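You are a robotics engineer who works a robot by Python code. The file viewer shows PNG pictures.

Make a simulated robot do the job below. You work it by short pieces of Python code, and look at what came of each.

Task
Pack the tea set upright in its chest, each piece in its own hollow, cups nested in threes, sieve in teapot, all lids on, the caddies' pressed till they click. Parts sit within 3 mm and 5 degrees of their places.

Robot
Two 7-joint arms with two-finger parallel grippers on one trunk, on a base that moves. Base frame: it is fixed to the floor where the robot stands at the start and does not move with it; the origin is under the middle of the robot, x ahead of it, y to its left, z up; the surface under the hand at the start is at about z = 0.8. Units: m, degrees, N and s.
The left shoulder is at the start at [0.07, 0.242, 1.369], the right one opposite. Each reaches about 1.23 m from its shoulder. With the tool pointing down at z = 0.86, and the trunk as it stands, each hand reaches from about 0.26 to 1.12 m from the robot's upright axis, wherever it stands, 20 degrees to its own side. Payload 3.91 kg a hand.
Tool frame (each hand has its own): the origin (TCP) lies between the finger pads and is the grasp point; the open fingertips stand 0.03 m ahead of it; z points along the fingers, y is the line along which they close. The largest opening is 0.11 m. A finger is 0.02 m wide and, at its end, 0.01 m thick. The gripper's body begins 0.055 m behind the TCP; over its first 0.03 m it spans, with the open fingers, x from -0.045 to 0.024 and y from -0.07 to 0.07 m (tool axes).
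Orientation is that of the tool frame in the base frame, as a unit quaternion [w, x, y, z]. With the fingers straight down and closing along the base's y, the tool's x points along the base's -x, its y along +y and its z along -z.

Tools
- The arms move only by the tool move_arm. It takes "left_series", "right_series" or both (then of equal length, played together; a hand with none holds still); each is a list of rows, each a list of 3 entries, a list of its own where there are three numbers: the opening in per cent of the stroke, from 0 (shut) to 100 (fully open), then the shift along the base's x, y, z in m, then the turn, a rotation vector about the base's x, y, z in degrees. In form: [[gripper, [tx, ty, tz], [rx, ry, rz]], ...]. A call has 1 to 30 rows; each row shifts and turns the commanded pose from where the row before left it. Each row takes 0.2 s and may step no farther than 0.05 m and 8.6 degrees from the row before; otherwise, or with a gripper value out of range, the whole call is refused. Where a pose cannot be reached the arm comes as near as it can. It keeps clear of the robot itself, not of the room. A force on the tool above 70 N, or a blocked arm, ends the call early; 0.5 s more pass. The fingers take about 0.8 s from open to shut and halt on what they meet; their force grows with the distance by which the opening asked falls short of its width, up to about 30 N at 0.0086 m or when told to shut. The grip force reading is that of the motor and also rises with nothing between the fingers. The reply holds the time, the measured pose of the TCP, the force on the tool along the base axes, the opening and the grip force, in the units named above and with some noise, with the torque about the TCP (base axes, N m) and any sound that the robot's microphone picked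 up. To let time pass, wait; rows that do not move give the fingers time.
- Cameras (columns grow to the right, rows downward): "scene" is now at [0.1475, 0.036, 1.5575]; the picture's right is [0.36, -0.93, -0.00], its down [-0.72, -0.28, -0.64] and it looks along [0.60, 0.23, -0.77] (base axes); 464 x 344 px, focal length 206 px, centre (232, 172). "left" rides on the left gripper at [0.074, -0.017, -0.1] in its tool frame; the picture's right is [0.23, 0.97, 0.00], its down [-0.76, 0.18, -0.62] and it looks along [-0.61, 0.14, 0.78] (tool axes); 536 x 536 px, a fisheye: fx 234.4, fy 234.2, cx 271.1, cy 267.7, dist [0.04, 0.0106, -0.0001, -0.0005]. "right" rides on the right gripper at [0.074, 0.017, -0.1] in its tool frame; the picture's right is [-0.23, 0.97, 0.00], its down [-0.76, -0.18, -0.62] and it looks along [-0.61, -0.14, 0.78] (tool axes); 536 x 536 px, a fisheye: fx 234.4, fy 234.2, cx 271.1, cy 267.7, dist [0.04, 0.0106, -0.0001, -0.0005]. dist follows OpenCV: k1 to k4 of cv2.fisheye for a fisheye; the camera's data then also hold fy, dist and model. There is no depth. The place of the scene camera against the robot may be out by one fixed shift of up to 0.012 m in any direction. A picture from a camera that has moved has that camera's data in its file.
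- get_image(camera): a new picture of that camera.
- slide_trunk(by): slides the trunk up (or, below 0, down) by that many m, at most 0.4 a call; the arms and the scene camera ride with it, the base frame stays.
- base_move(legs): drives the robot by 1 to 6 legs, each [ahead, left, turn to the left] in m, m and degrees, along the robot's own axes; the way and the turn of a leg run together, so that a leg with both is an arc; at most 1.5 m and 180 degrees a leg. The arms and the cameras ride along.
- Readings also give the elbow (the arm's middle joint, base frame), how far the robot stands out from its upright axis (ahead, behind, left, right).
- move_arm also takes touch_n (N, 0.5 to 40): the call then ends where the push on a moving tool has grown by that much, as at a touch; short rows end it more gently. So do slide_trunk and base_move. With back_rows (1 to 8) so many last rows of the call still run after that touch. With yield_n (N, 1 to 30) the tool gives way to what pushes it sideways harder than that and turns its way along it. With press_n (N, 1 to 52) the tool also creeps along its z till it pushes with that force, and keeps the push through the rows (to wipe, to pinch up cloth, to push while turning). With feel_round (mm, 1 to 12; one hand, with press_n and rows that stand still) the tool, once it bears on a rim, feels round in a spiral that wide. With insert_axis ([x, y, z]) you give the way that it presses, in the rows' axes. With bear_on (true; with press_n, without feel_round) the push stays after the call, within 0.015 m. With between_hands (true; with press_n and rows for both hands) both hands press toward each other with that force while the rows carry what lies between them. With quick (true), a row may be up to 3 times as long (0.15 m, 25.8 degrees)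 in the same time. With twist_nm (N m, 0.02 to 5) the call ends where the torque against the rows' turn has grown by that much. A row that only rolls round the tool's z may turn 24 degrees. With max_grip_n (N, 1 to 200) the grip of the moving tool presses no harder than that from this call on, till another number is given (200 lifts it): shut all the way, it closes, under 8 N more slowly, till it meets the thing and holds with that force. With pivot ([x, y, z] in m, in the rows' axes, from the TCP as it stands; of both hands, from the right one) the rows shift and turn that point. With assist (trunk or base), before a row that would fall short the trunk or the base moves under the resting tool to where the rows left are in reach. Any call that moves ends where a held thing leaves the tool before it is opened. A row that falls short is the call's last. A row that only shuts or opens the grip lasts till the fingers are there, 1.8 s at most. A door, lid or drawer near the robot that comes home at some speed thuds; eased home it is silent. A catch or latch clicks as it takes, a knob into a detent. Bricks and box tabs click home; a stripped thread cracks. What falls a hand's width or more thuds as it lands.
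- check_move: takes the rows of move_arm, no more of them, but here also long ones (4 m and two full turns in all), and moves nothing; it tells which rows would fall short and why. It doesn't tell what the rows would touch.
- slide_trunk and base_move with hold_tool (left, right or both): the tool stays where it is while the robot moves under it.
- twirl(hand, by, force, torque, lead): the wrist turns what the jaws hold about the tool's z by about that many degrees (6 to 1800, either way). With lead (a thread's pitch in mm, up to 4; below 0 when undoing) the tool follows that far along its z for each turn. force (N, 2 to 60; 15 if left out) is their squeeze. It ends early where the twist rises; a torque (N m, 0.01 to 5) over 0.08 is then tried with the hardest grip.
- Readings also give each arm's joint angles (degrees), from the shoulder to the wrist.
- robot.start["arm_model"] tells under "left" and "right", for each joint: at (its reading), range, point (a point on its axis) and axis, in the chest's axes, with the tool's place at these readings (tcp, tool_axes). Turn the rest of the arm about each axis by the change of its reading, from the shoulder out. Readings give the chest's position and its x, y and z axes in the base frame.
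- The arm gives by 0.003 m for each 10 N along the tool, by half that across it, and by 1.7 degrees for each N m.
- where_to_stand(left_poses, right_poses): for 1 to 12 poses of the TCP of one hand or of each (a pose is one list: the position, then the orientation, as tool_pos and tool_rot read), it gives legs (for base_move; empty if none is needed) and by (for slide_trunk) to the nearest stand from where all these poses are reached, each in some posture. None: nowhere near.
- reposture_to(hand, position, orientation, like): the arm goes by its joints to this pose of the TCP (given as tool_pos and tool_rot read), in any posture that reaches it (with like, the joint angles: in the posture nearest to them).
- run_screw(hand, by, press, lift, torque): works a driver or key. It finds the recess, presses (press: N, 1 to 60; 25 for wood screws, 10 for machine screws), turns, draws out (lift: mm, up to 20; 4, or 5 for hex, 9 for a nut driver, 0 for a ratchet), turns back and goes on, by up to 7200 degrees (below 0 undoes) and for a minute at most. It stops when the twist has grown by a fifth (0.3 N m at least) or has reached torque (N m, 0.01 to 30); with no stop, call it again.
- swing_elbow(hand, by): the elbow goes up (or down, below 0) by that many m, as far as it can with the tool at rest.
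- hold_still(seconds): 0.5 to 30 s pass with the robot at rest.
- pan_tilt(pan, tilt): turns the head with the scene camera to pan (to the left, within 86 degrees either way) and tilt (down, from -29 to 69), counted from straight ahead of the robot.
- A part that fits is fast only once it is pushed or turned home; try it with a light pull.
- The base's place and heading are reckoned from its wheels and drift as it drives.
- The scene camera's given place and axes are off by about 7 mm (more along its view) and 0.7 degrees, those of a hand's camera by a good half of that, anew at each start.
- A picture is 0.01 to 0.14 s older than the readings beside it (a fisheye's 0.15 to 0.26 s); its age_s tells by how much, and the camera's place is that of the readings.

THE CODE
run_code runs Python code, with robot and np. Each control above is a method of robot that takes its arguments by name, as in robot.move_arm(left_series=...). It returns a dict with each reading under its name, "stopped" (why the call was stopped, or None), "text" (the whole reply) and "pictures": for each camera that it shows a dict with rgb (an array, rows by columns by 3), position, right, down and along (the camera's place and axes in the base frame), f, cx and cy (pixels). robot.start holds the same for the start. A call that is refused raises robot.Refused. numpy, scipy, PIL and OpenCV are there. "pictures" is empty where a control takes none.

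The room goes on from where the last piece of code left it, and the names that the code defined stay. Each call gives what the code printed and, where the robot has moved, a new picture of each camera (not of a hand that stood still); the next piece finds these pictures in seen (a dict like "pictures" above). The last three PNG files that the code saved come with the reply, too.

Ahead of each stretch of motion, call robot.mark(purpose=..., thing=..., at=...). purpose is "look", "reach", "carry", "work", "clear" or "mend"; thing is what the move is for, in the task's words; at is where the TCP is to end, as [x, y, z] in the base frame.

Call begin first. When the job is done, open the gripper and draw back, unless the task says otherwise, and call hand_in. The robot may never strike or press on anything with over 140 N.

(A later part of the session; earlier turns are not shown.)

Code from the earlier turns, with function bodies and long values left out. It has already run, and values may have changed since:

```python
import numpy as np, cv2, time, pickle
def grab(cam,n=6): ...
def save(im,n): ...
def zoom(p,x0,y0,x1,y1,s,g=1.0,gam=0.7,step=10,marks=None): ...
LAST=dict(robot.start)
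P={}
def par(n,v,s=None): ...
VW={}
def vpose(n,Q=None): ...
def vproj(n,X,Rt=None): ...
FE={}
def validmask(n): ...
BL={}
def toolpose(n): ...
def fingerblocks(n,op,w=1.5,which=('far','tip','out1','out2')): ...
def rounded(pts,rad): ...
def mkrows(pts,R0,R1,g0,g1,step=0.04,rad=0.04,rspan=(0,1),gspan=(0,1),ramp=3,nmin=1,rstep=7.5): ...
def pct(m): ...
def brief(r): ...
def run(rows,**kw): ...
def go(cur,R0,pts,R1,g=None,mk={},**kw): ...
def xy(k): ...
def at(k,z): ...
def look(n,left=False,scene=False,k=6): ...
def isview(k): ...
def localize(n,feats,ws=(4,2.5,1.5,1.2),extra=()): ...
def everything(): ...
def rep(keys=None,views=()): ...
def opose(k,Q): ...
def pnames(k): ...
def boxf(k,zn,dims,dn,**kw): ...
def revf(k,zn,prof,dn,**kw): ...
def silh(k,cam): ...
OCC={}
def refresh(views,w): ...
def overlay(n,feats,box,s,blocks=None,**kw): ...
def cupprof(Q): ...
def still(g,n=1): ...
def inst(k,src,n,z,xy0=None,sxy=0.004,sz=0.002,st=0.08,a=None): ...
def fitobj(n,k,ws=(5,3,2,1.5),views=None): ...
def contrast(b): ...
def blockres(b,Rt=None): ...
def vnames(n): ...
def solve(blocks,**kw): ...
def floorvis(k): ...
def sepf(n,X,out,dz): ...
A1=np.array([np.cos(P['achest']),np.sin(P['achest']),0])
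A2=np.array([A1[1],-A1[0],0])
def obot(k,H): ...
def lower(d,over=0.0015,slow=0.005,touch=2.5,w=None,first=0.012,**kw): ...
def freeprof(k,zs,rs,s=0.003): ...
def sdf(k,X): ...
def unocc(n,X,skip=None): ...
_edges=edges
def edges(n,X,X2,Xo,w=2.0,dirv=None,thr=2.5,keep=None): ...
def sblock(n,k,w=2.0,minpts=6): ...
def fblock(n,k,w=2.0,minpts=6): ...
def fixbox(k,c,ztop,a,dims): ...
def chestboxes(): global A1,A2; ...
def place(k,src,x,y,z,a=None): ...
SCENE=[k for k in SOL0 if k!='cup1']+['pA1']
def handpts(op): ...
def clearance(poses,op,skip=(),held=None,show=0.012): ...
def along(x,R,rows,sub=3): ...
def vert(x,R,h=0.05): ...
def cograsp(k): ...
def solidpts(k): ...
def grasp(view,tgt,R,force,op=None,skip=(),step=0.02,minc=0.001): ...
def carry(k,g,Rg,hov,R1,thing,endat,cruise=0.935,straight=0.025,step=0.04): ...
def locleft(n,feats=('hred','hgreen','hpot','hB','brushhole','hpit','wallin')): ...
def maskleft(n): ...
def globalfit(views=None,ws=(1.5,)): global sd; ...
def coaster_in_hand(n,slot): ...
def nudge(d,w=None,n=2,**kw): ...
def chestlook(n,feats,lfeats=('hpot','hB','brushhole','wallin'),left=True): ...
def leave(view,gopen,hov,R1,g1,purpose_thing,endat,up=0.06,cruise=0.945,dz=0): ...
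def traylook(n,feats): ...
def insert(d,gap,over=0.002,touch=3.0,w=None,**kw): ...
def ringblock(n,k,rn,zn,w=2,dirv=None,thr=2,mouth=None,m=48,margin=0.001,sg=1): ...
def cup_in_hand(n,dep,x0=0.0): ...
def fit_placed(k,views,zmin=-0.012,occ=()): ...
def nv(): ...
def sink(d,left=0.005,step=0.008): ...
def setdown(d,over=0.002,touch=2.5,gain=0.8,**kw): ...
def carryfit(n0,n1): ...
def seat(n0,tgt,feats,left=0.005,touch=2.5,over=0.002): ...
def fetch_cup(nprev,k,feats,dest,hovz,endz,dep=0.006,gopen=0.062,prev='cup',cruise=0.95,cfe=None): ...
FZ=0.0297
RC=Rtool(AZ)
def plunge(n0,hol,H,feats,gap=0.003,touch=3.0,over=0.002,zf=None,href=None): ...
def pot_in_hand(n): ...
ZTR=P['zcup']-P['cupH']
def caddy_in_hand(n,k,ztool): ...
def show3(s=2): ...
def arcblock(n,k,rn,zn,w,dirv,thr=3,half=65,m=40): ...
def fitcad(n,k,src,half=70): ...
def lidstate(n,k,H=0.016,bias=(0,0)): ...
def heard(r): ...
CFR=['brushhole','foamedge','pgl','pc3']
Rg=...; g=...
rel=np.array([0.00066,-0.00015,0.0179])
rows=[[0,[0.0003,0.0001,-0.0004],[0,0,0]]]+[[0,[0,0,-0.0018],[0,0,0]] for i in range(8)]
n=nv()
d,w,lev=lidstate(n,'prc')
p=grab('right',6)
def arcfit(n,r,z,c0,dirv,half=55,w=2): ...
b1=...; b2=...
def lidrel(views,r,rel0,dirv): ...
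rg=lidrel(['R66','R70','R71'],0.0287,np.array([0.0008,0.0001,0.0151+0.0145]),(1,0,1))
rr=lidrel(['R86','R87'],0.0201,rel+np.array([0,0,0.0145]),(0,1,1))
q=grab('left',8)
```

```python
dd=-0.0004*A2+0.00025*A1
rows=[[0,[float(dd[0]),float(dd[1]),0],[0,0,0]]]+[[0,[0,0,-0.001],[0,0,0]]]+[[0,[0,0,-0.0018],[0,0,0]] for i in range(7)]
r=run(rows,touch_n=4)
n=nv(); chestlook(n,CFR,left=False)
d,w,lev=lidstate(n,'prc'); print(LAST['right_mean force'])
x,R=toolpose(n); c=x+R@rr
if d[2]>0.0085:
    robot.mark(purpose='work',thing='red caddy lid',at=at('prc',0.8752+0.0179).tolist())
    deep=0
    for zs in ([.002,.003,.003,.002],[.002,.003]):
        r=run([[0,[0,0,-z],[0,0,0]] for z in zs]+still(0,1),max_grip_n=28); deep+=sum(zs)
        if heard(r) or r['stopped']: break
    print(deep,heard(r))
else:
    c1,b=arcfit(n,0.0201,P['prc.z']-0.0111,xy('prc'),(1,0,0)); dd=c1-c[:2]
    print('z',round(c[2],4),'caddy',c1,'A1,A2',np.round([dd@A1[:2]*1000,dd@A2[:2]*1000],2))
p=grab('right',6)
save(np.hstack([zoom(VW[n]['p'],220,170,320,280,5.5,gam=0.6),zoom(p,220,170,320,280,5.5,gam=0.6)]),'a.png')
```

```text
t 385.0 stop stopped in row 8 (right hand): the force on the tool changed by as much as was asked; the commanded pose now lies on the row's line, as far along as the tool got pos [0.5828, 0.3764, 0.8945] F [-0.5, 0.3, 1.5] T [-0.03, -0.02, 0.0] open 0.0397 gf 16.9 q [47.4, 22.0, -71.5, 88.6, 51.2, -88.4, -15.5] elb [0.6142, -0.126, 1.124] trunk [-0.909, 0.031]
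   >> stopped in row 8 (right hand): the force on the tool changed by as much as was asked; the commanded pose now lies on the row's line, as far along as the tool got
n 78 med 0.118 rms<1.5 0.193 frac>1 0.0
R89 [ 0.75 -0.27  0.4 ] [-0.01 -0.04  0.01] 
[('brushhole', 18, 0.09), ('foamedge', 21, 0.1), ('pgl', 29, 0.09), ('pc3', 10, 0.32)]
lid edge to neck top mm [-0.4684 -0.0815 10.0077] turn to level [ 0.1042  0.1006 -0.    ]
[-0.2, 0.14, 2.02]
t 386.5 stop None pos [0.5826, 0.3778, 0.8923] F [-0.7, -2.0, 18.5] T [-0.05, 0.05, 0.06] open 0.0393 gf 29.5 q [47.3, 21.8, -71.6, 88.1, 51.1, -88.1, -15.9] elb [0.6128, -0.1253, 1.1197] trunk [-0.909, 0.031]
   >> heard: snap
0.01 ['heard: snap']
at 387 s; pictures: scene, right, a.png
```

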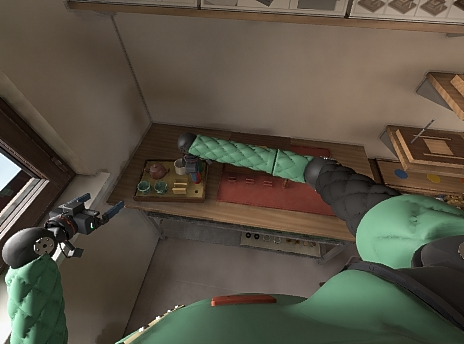

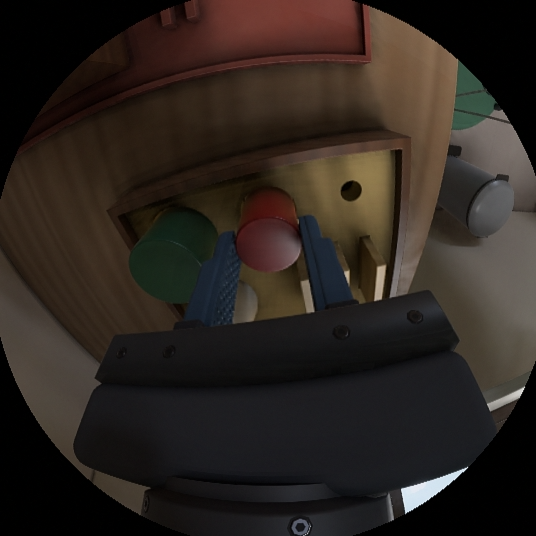

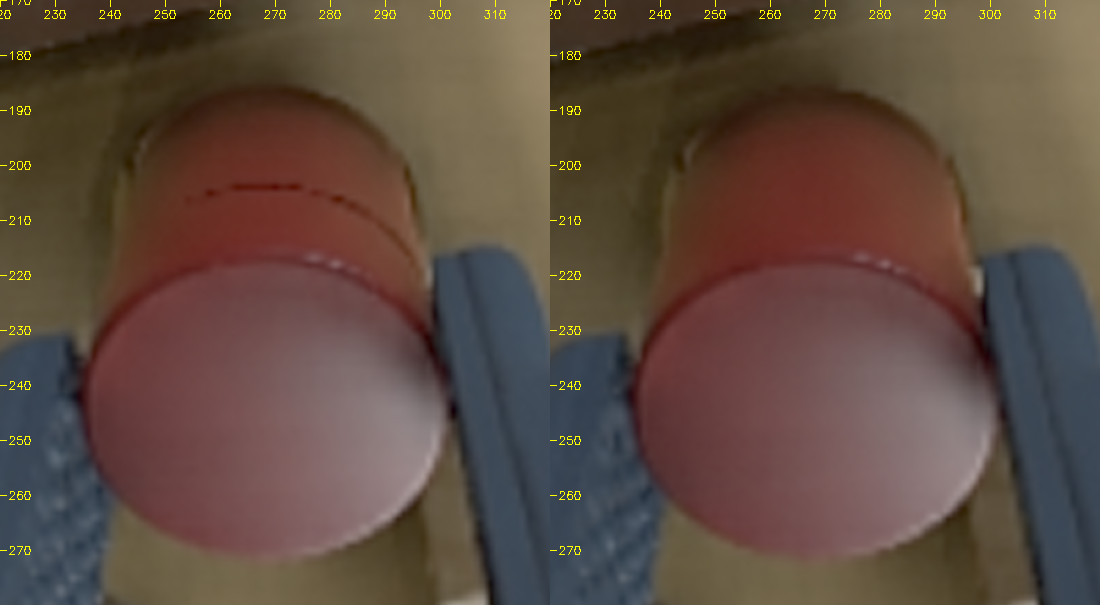

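```python
n0=n
r=run([[0,[0,0,z],[0,0,0]] for z in (0.004,0.005,0.003,0.0015)])
n=nv(); chestlook(n,CFR,lfeats=('brushhole','wallin','foamedge'),left=True)
d,w,lev=lidstate(n,'prc'); x,R=toolpose(n); print(x,LAST['right_mean force'],'off hollow',((x+R@rel)[:2]-xy('hred'))*1000)
save(np.hstack([zoom(VW[n0]['p'],220,170,320,280,5.5,gam=0.6),zoom(VW[n]['p'],220,170,320,280,5.5,gam=0.6)]),'a.png')
save(zoom(VW['L'+n]['p'],170,85,215,130,14,gam=0.6,step=5),'b.png')
```

```text
t 387.6 stop None pos [0.582, 0.3777, 0.8988] F [0.1, 0.8, -0.8] T [-0.02, -0.01, -0.03] open 0.0394 gf 29.2 q [47.4, 22.0, -71.3, 89.0, 51.2, -88.8, -15.4] elb [0.613, -0.1275, 1.1237] trunk [-0.909, 0.031]
n 82 med 0.096 rms<1.5 0.169 frac>1 0.0
R90 [0.21 0.49 0.67] [0.02 0.01 0.02] 
[('brushhole', 18, 0.09), ('foamedge', 25, 0.13), ('pgl', 29, 0.08), ('pc3', 10, 0.12)]
n 91 med 0.093 rms<1.5 0.251 frac>1 0.022
LR90 [-0.83  0.24 -0.46] [ 0.11 -0.01 -0.  ] 
[('brushhole', 19, 0.13), ('wallin', 39, 0.09), ('foamedge', 33, 0.07)]
lid edge to neck top mm [-0.5103 -0.4087  6.1965] turn to level [ 0.1633  0.0357 -0.    ]
[0.5825 0.3779 0.8982] [0.16, -0.26, -0.14] off hollow [0.1806 1.0692]
at 388 s; pictures: scene, right, a.png, b.png
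```

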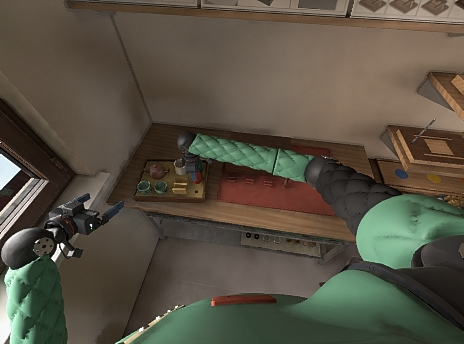

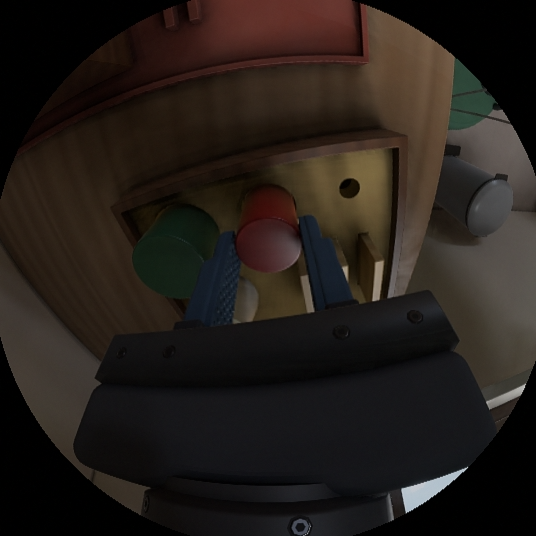

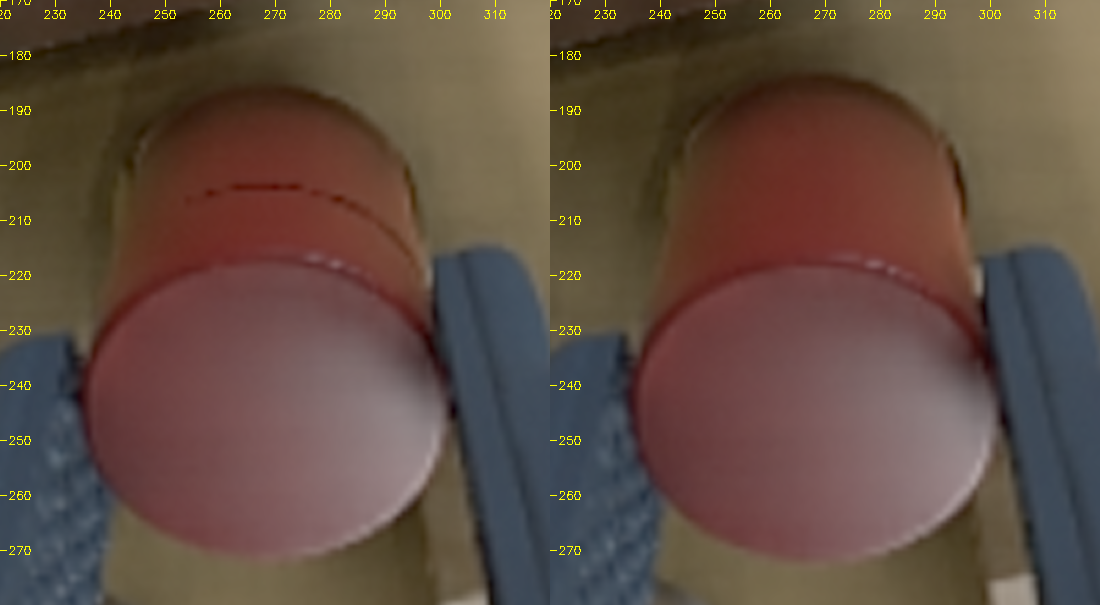

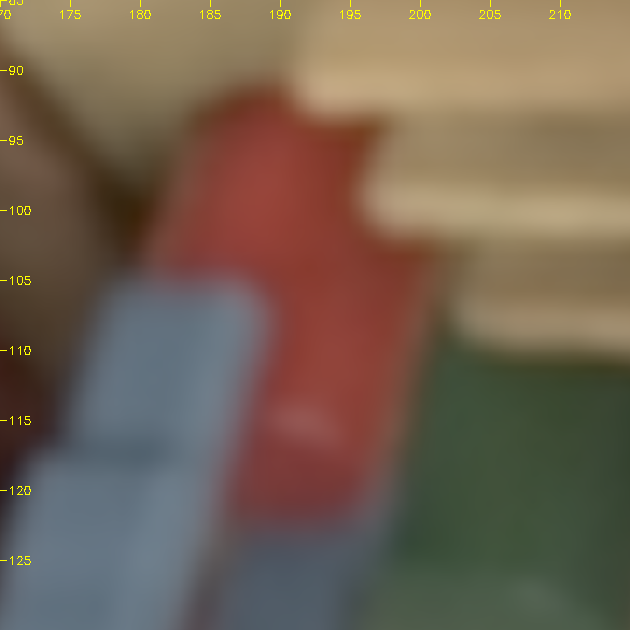

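```python
r=setdown(np.array([-0.0002,-0.001,-0.005]),over=0.003,touch=3)
n=nv(); chestlook(n,CFR,left=False)
x,R=toolpose(n); c=x+R@rel; print('lid top',c,(c[:2]-xy('hred'))*1000)
P['prc.x'],P['prc.y']=c[:2]; place('prl','redlid',c[0],c[1],0.8752); SCENE.append('prl')
ims=[]
for v in ['R15','R23','R27','R31','R43','R47','R79']:
    pts=vproj(v,np.array([[P['brush.x'],P['brush.y'],z] for z in (0.807,0.889)])); m=pts.mean(0); L=max(np.abs(pts[1]-pts[0]).max()*0.7,25)
    im=zoom(VW[v]['p'],m[0]-L,m[1]-L,m[0]+L,m[1]+L,190/L,gam=0.55)[:378,:378]; ims.append(im); print(v,pts.round(1).tolist(),np.linalg.norm(vpose(v)[1]-at('brush',0.85)))
ims.append(ims[0]*0)
save(np.vstack([np.hstack(ims[:4]),np.hstack(ims[4:])]),'a.png')
```

```text
t 389.8 stop stopped in row 5 (right hand): the force on the tool changed by as much as was asked; the commanded pose now lies on the row's line, as far along as the tool got pos [0.5828, 0.3755, 0.8915] F [-0.5, -0.4, -0.5] T [0.0, -0.01, 0.0] open 0.0394 gf 29.5 q [47.2, 22.0, -71.4, 88.7, 51.0, -88.4, -15.6] elb [0.6098, -0.1251, 1.1212] trunk [-0.909, 0.031]
   >> stopped in row 5 (right hand): the force on the tool changed by as much as was asked; the commanded pose now lies on the row's line, as far along as the tool got
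went down 7.0 of 5.0
n 80 med 0.096 rms<1.5 0.198 frac>1 0.0
R91 [0.01 0.75 0.53] [ 0.03 -0.07  0.05] 
[('brushhole', 18, 0.08), ('foamedge', 24, 0.13), ('pgl', 28, 0.06), ('pc3', 10, 0.19)]
lid top [0.5819 0.376  0.8752] [-0.6986 -0.3322]
R15 [[248.1, 105.9], [233.6, 105.3]] 0.16782382803228738
R23 [[158.5, 64.9], [92.2, 49.6]] 0.18164015752581944
R27 [[197.2, 136.8], [155.6, 158.8]] 0.16982539135533425
R31 [[199.5, 224.7], [172.5, 280.7]] 0.20135089295710182
R43 [[450.5, 276.9], [481.5, 319.9]] 0.36085395209475724
R47 [[406.2, 252.7], [441.8, 306.0]] 0.257234867418878
R79 [[481.3, 227.6], [526.3, 269.7]] 0.31971579142812484
at 390 s; pictures: scene, right, a.png
```

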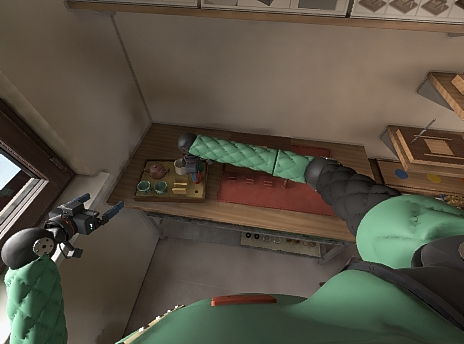

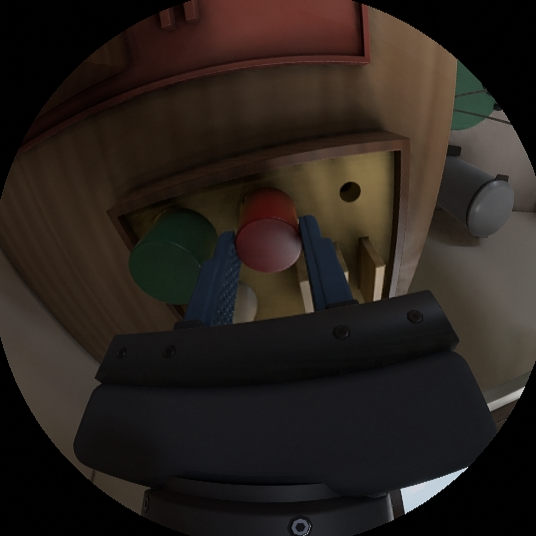

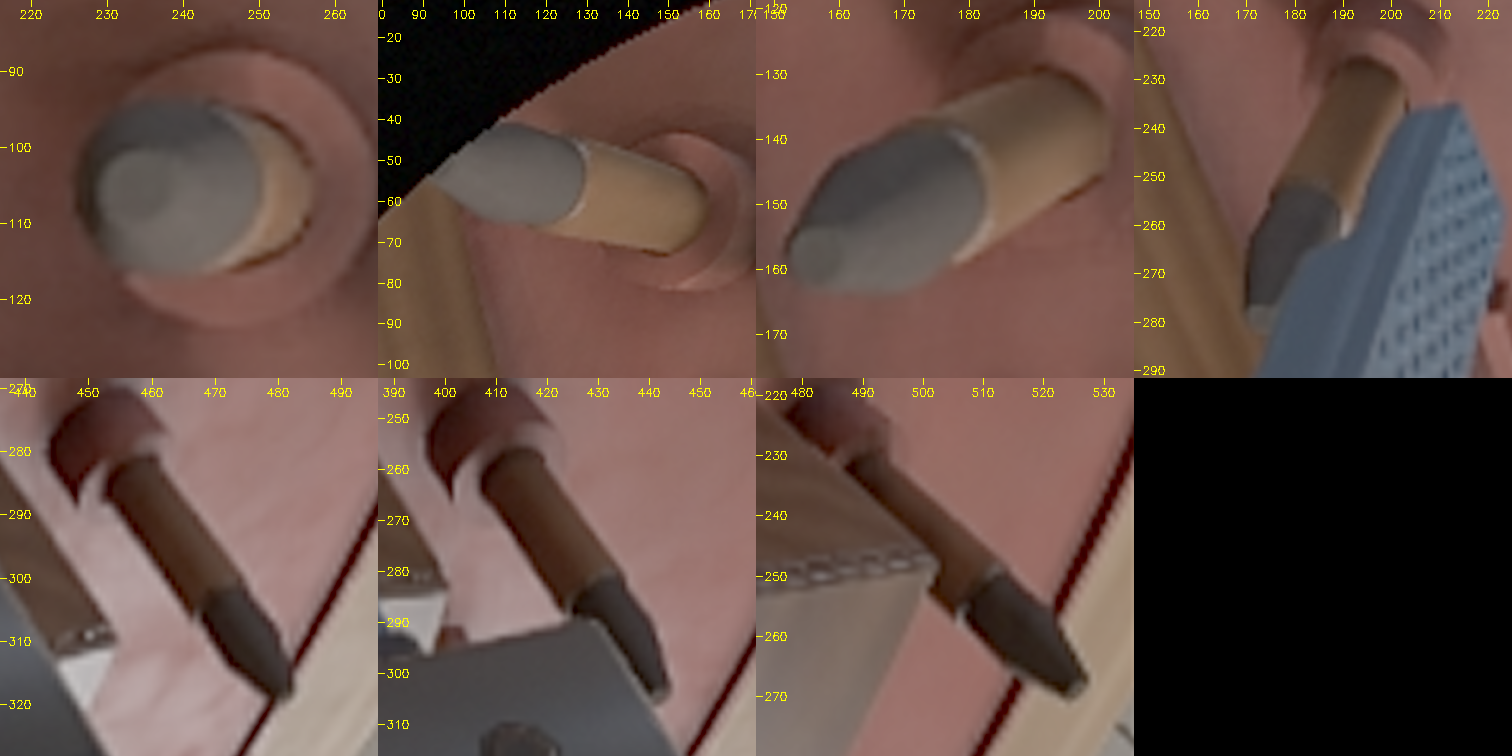

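```python
par('brHead',0.028,0.004); par('brB',0.0068,0.001); par('brBz',0.017,0.004); par('brT',0.0025,0.001); par('brN',0.006,0.001)
revf('brush','brush.z',lambda Q:[(Q['brR'],-0.082),(Q['brR'],-Q['brHead']),(Q['brN'],-Q['brHead']+1e-4),(Q['brB'],-Q['brBz']),(Q['brT'],0)],['brR','brHead','brB','brBz','brT','brN'],thr=2,zmin=-0.062)
FE['brush']['ds']=0.002
VB=['R15','R23','R27','R31','R43','R47','R79','R84']
for w in (2.5,2,1.5,1.2):
    B=[b for b in (sblock(v,'brush',w) for v in VB) if b]
    s=solve(B,free=lambda q:q.split('.')[0]=='brush' or q in('brR','brHead','brB','brBz','brT','brN'),iters=4,verbose=(w==1.2),cov=True)
print({k:round(float(P[k]),5) for k in s},{k:round(float(v*1000),2) for k,v in s.items()})
print([(b['view'],len(b['uv']),round(float(np.median(np.abs(blockres(b)))),2)) for b in B])
ims=[]
for v in VB:
    pts=vproj(v,np.array([[P['brush.x'],P['brush.y'],z] for z in (0.807,0.889)])); m=pts.mean(0); L=max(np.abs(pts[1]-pts[0]).max()*0.7,25)
    ims.append(overlay(v,['brush'],(m[0]-L,m[1]-L,m[0]+L,m[1]+L),190/L,B,gam=0.55)[:378,:378])
save(np.vstack([np.hstack(ims[:4]),np.hstack(ims[4:])]),'a.png')
```

```text
n 306 med 0.163 rms<1.5 0.325 frac>1 0.02
{'brush.x': 0.73937, 'brush.y': -0.0219, 'brush.z': 0.88767, 'brush.rx': -0.00169, 'brush.ry': 0.00096, 'brR': 0.00744, 'brHead': 0.02686, 'brB': 0.00687, 'brBz': 0.01427, 'brT': 0.00301, 'brN': 0.00635} {'brush.x': 0.11, 'brush.y': 0.07, 'brush.z': 0.37, 'brush.rx': 1.88, 'brush.ry': 3.16, 'brR': 0.03, 'brHead': 0.69, 'brB': 0.07, 'brBz': 0.57, 'brT': 0.19, 'brN': 0.11}
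[('R15', 67, 0.25), ('R23', 47, 0.18), ('R27', 74, 0.12), ('R31', 37, 0.13), ('R47', 31, 0.27), ('R79', 50, 0.14)]
at 390 s; pictures: a.png
```

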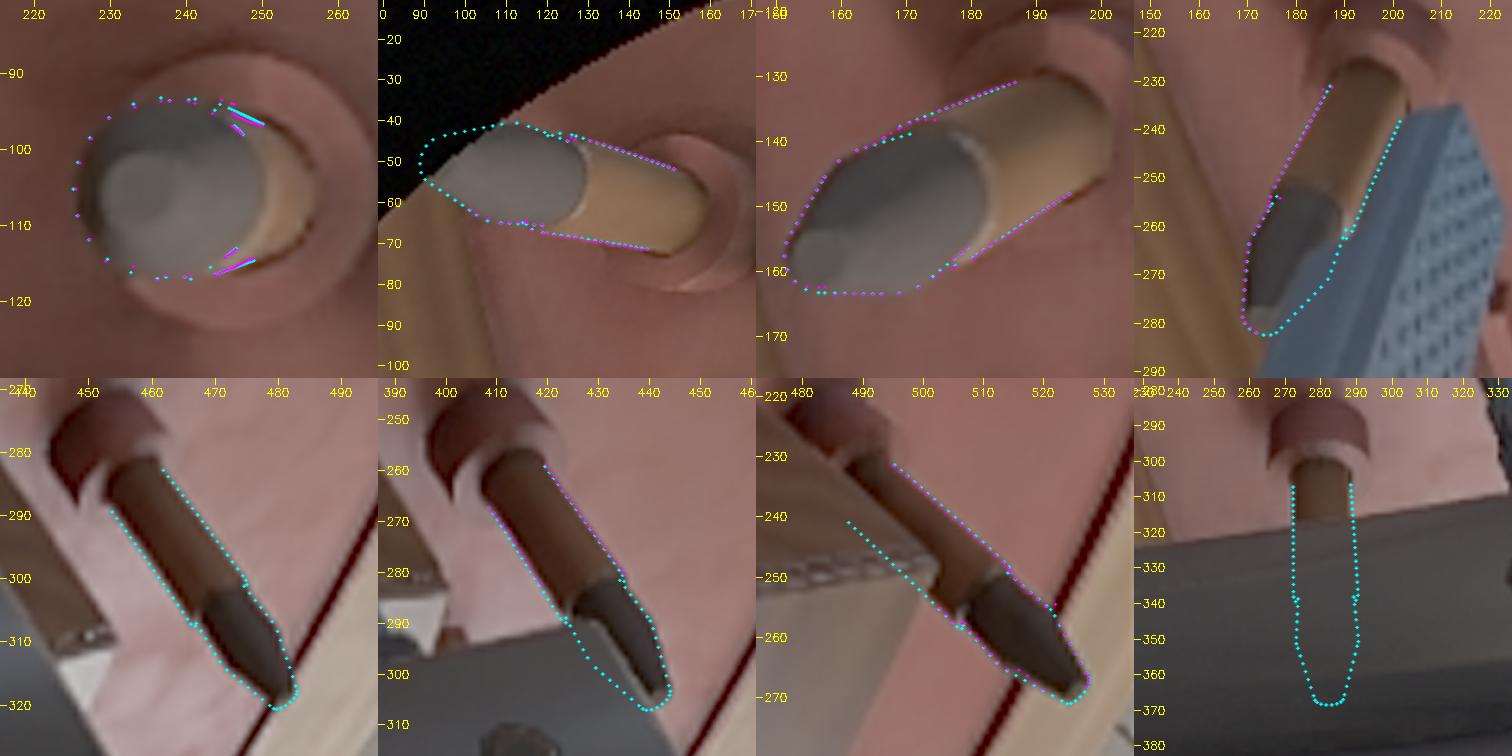

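```python
zg=0.838+FZ
hov=at('brush',P['brush.z']+0.004+FZ)
clearance(vert(at('brush',zg),RC),0.032)
print('at the hole'); clearance(vert(at('brushhole',zg+0.001),RC),0.026,skip=('brush',))
r=leave(n,0.048,hov,RC,0.036,('red caddy lid','brush'),at('brush',zg),up=0.05,cruise=0.952)
if r:
    n=nv(); traylook(n,['brush','lid'])
    print((at('brush',zg)-toolpose(n)[0])*1000)
    save(overlay(n,['brush','lid'],(180,130,380,320),5,BL[n],gam=0.6),'a.png')
```

```text
clearance mm {'brush': 8.5}
at the hole
clearance mm {'foam': 9.3}
clearance mm {'pgl': 11.1, 'prc': 6.9, 'prl': 3.9}
clearance mm {}
t 390.9 stop None pos [0.5826, 0.3753, 0.8913] F [-0.3, -1.3, -0.4] T [-0.02, 0.04, 0.05] open 0.0482 gf 0.0 q [47.2, 22.0, -71.5, 88.6, 51.0, -88.4, -15.6] elb [0.6098, -0.1251, 1.1212] trunk [-0.909, 0.031]
   >> right_mean force: [0.01, 0.04, -0.26]
t 394.8 stop None pos [0.7399, -0.0217, 0.9218] F [-0.1, 0.3, -0.5] T [0.0, -0.01, 0.02] open 0.0363 gf 0.2 q [36.7, 63.2, -63.9, 108.7, 61.5, -75.8, -32.4] elb [0.6192, -0.4901, 1.2546] trunk [-0.909, 0.031]
n 170 med 0.161 rms<1.5 0.385 frac>1 0.035
R92 [-1.   -0.19  0.76] [-0.08  0.02 -0.01] 
[('brush', 75, 0.24), ('lid', 95, 0.11)]
tool [ 0.7389 -0.0205  0.9225]
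[  0.4773  -1.4151 -54.7957]
at 395 s; pictures: scene, right, a.png
```

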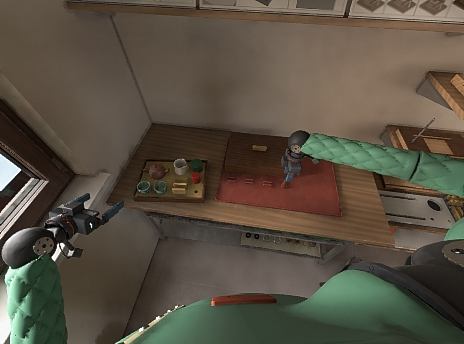

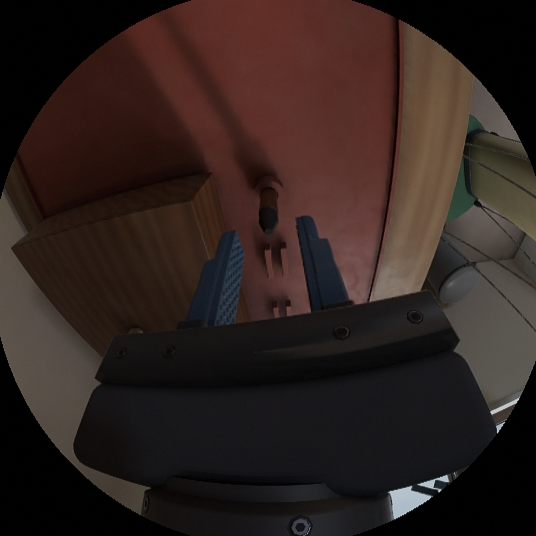

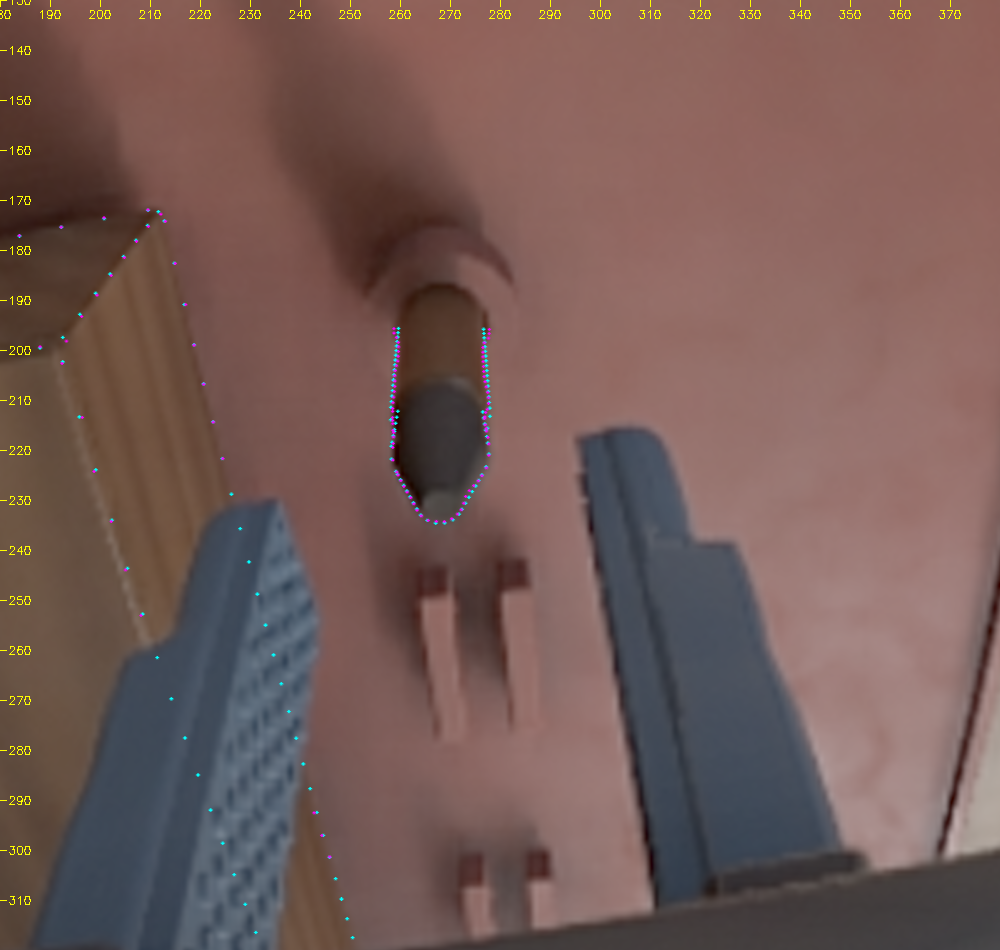

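```python
r=grasp(n,at('brush',zg),RC,14,step=0.02)
if r:
    n=nv(); traylook(n,['lid']); ng=n
    g,Rg=toolpose(n); zrel=g[2]-P['brush.z']; print('in tool by map',(at('brush',P['brush.z'])-g)@Rg*1000, LAST['right_mean force'])
    inst('h','brush',n,P['brush.z'],xy0=xy('brush'),sxy=0.002,sz=0.001,st=0.03); B=fitobj(n,'h',(3,2,1.5))
    save(overlay(n,['h'],(210,170,340,320),6.5,B,gam=0.6),'a.png')
```

```text
clearance mm {'brush': 10.5}
t 396.8 stop None pos [0.7406, -0.0234, 0.865] F [-0.4, 0.6, -0.1] T [-0.01, 0.03, 0.03] open 0.0363 gf 0.0 q [34.1, 60.9, -65.1, 104.4, 58.5, -71.7, -33.4] elb [0.6143, -0.4826, 1.2306] trunk [-0.909, 0.031]
t 398.6 stop None pos [0.7405, -0.0234, 0.8649] F [-0.1, -0.1, 0.7] T [0.0, -0.03, 0.04] open 0.0141 gf 12.4 q [34.1, 60.8, -65.1, 104.3, 58.3, -72.1, -33.0] elb [0.6171, -0.4797, 1.2292] trunk [-0.909, 0.031]
   >> right_mean force: [0.14, -0.21, 0.12]
n 70 med 0.159 rms<1.5 0.291 frac>1 0.0
R93 [ 0.68  0.38 -1.9 ] [ 0.09 -0.    0.01] 
[('lid', 70, 0.16)]
tool [ 0.7398 -0.0218  0.8622]
in tool by map [ -0.1019   0.3628 -25.5188] [0.06, -0.33, 1.26]
Traceback (most recent call last):
  File "code124", line 5, in <module>
    inst('h','brush',n,P['brush.z'],xy0=xy('brush'),sxy=0.002,sz=0.001,st=0.03); B=fitobj(n,'h',(3,2,1.5))
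                                                                                   ~~~~~~^^^^^^^^^^^^^^^^^
  File "code32", line 11, in fitobj
    s=solve(B,free=lambda q:q.split('.')[0]==k,iters=4,verbose=(w==ws[-1]),cov=True)
  File "code33", line 22, in solve
    return _solve(blocks,**kw)
  File "code23", line 76, in solve
    if np.abs(dx).max()<2e-6: break
       ~~~~~~~~~~~~~~^^
ValueError: zero-size array to reduction operation maximum which has no identity
at 399 s; pictures: scene, right
```

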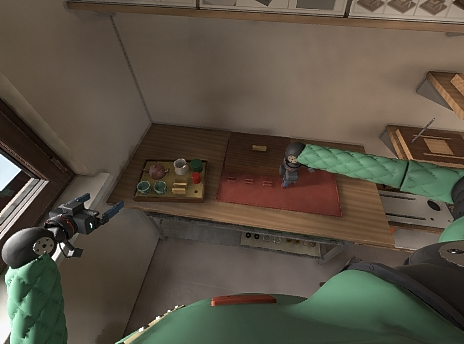

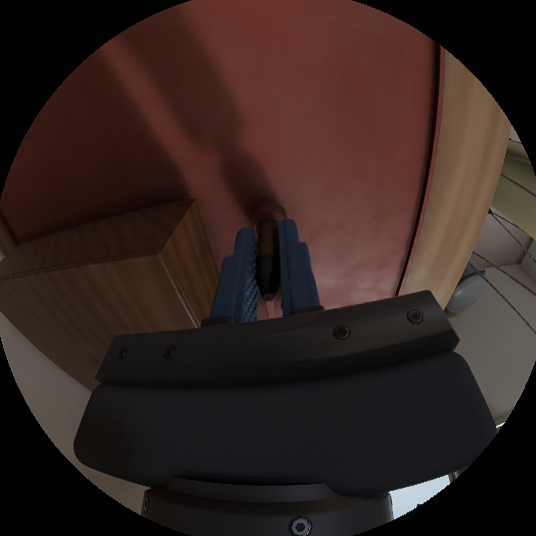

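```python
save(overlay(n,['brush'],(225,185,315,315),8,None,gam=0.5),'a.png')
print(VW[n].keys())
```

```text
dict_keys(['p', 'cam', 'epoch', 'R', 't', 'mask'])
at 399 s; pictures: a.png
```

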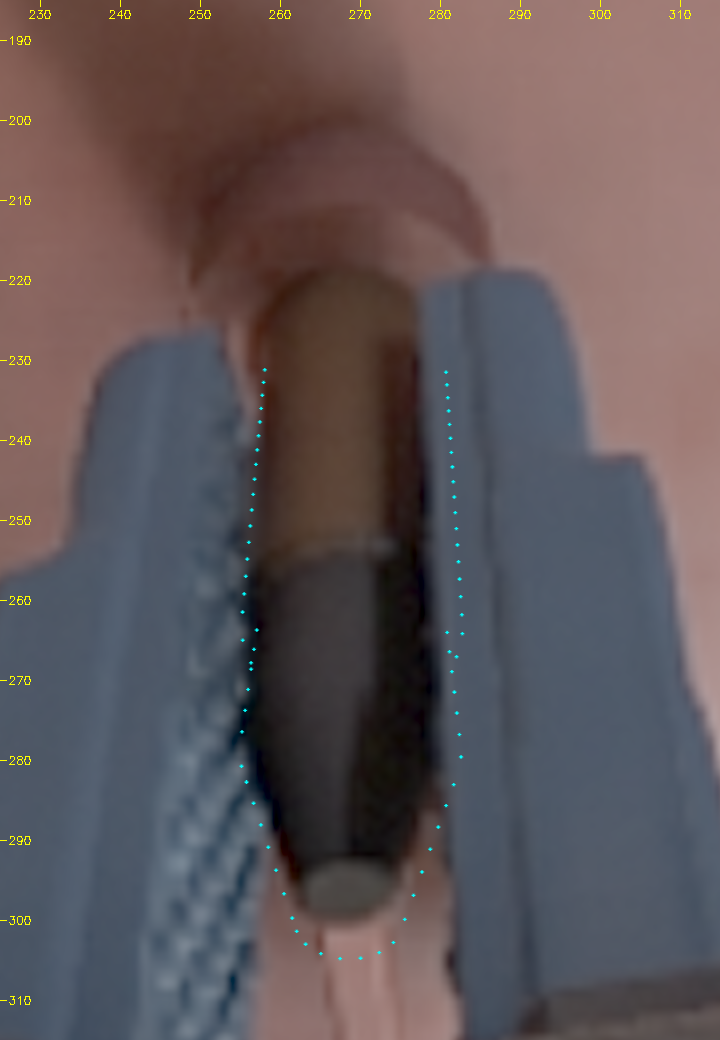

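```python
BRL=P['brush.z']-ZTR; ztip=0.0222
g=np.array([g[0],g[1],P['brush.z']-ztip])
hov=at('brushhole',P['zfoam']+0.014+BRL-ztip)
r=carry('brush',g,Rg,hov,RC,'brush',at('brushhole',P['zfloor']+BRL-ztip),cruise=0.93,straight=0.028,step=0.032)
if r and not r['stopped']:
    CFB=['foamedge','wallin','pgl','prl','pc1','pc2','pc3']
    n=nv(); chestlook(n,CFB,lfeats=('wallin','foamedge'),left=True)
    x,R=toolpose(n); inst('h','brush',n,x[2]+ztip,sxy=0.002,sz=0.0015,st=0.015); FE['h']['zmin']=-1
    save(overlay(n,['h','brushhole'],(215,165,325,315),7,BL[n],gam=0.55),'a.png')
    m=vproj('L'+n,np.array([at('brushhole',0.86)]))[0]
    save(overlay('L'+n,['h','brushhole'],(m[0]-30,m[1]-25,m[0]+30,m[1]+35),14,None),'b.png')
```

```text
clearance mm {}
t 404.1 stop None pos [0.5266, 0.347, 0.902] F [-0.9, 0.1, 0.0] T [0.02, -0.02, -0.03] open 0.0138 gf 14.2 q [44.1, 23.6, -71.6, 97.2, 48.3, -91.6, -9.9] elb [0.6042, -0.1511, 1.1051] trunk [-0.909, 0.031]
n 126 med 0.182 rms<1.5 0.316 frac>1 0.008
R94 [-0.28 -0.15  0.51] [-0.03  0.1   0.01] 
[('foamedge', 24, 0.18), ('wallin', 16, 0.15), ('pgl', 48, 0.15), ('prl', 38, 0.36)]
n 62 med 0.085 rms<1.5 0.173 frac>1 0.0
LR94 [0.26 0.61 0.44] [ 0.12 -0.07  0.01] 
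[('wallin', 37, 0.08), ('foamedge', 25, 0.1)]
at 405 s; pictures: scene, right, a.png, b.png
```

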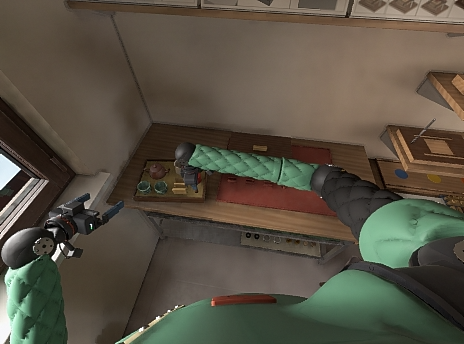

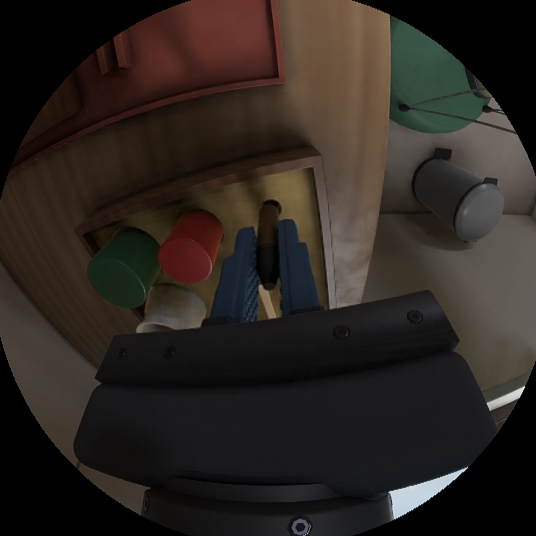

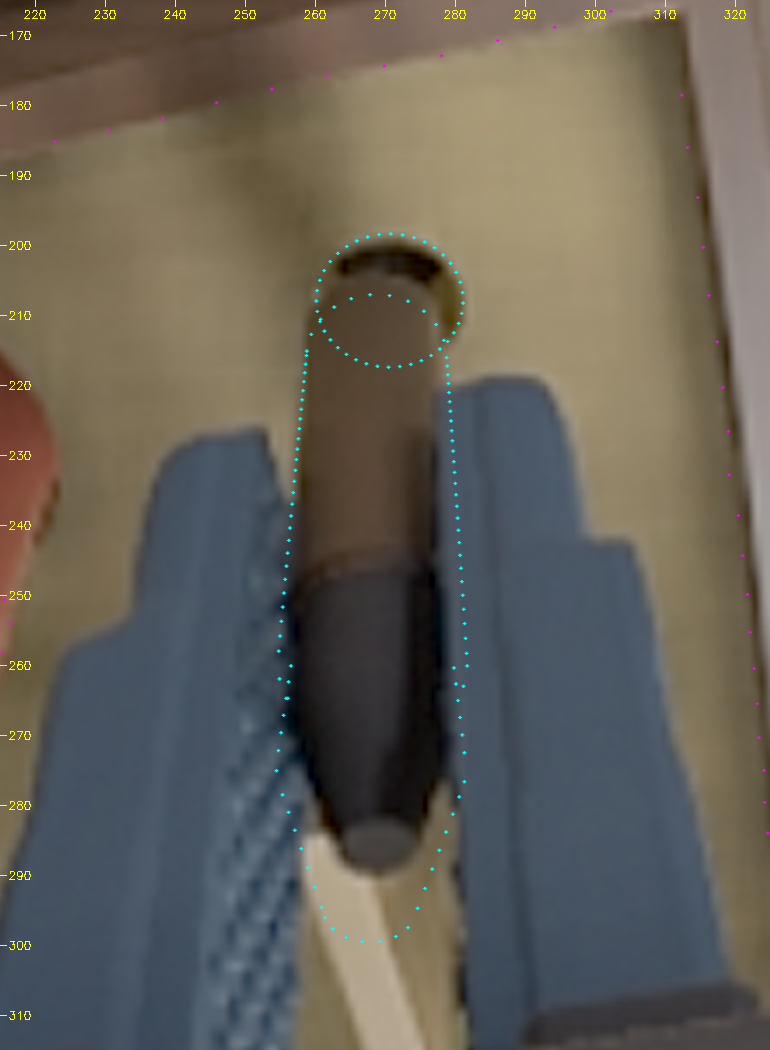

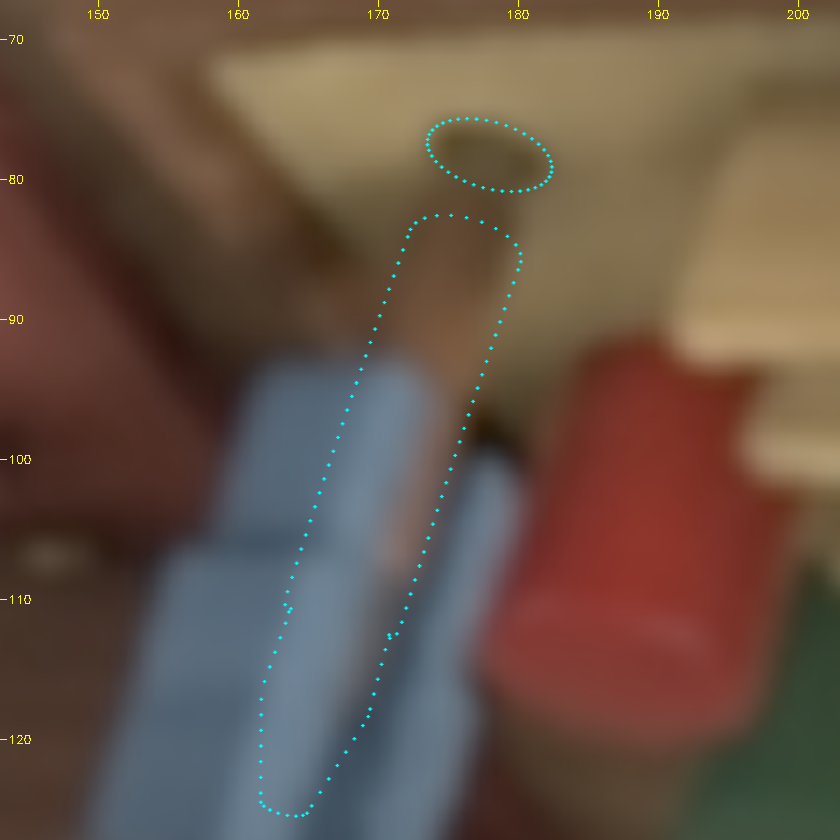

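```python
p=VW[n]['p']; q=VW['L'+n]['p']
a=zoom(p,245,190,295,300,9,gam=0.45,step=5); b=zoom(VW['R93']['p'],245,200,295,310,9,gam=0.45,step=5)
save(np.hstack([b,a]),'a.png')
save(zoom(q,158,70,190,125,18,gam=0.55,step=5),'b.png')
```

```text
at 405 s; pictures: a.png, b.png
```

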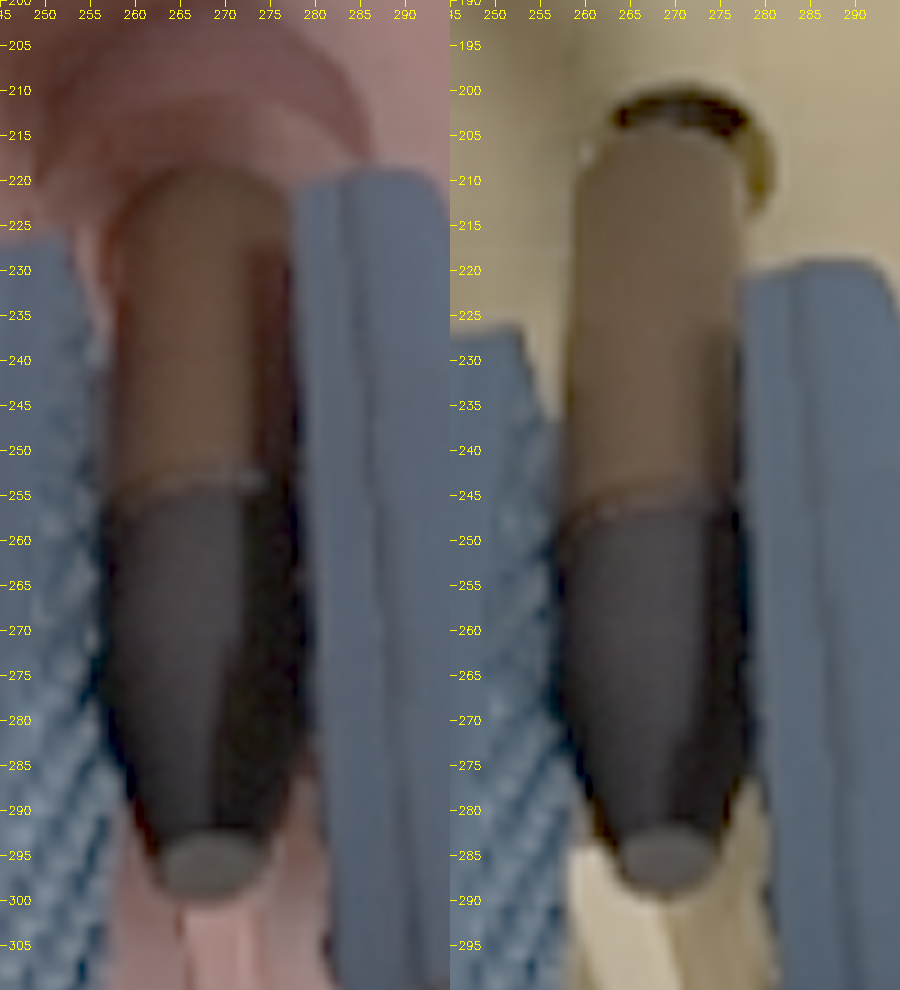

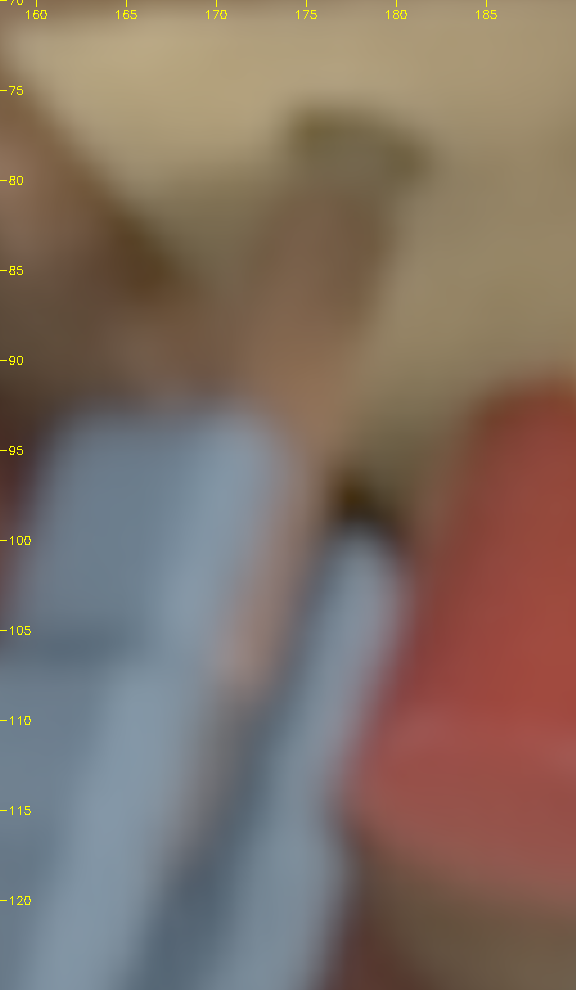

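```python
def brushfit(n,ztip0,left=True):
    x,R=toolpose(n); inst('h','brush',n,x[2]+ztip0,sxy=0.002,sz=0.003,st=0.03); FE['h']['zmin']=-1
    FE['h']['prof']=lambda Q:[(Q['brR'],-BRL),(Q['brR'],-Q['brHead']),(Q['brN'],-Q['brHead']+1e-4),(Q['brB'],-Q['brBz']),(Q['brT'],0)]
    FE['h']['ds']=0.0012
    M=validmask(n); old=M.copy(); M[195:296,250:282]=1
    OCC[(n,'h')]=lambda uv,X:((uv[:,1]<214)&(uv[:,0]<276))|((uv[:,0]<262)&(uv[:,1]<232))|(uv[:,1]>279)
    OCC[('L'+n,'h')]=lambda uv,X:(X[:,2]<x[2]-0.036)&(X[:,2]>x[2]-0.058)
    for w in (3,2,1.5,1.2):
        B=[sblock(n,'h',w),ringblock(n,'h','brT',None,min(w,2),thr=3,m=24)]
        if left: B.append(sblock('L'+n,'h',min(w,1.5)))
        B=[b for b in B if b]
        s=solve(B,free=lambda q:q.split('.')[0]=='h',verbose=(w==1.2),cov=True)
    M[:]=old
    R_,t=opose('h',P); b=obot('h',BRL)
    print('top',t,'tilt',np.degrees([P['h.rx'],P['h.ry']]),'top in tool',(t-x)@R*1000,'foot in tool',(b-x)@R*1000,{q:round(float(v*1000),2) for q,v in s.items()})
    print('foot',b,'off hole',(b[:2]-xy('brushhole'))*1000,[(b_['f'],len(b_['uv']),round(float(np.median(np.abs(blockres(b_)))),2)) for b_ in B]); return B
locleft('L'+n,('wallin','foamedge'))
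B=brushfit(n,0.015)
save(overlay(n,['h','brushhole'],(240,190,300,300),9,B,gam=0.5),'a.png')
save(overlay('L'+n,['h','brushhole'],(158,70,190,125),18,B,gam=0.55),'b.png')
p2=grab('right',6); print(np.round(VW[n]['p']['rgb'][286:294,266:272].mean((1,2))),np.round(p2['rgb'][286:294,266:272].mean((1,2))))
```

```text
n 62 med 0.085 rms<1.5 0.173 frac>1 0.0
LR94 [0.26 0.61 0.44] [ 0.12 -0.07  0.01] 
[('wallin', 37, 0.08), ('foamedge', 25, 0.1)]
n 93 med 0.18 rms<1.5 0.375 frac>1 0.032
top [0.5266 0.3466 0.9199] tilt [ 0.2669 -0.3122] top in tool [  1.0951   0.5635 -17.0624] foot in tool [ 0.7123 -0.0516 63.7454] {'h.x': 0.11, 'h.y': 0.54, 'h.z': 0.54, 'h.a': 30.0, 'h.rx': 5.04, 'h.ry': 1.75}
foot [0.527  0.347  0.8391] off hole [ 1.6406 -0.0346] [('h', 55, 0.14), ('hring', 19, 0.2), ('h', 19, 0.32)]
[22. 21. 20. 28. 53. 93. 90. 90.] [22. 21. 20. 27. 53. 93. 90. 91.]
at 405 s; pictures: a.png, b.png
```

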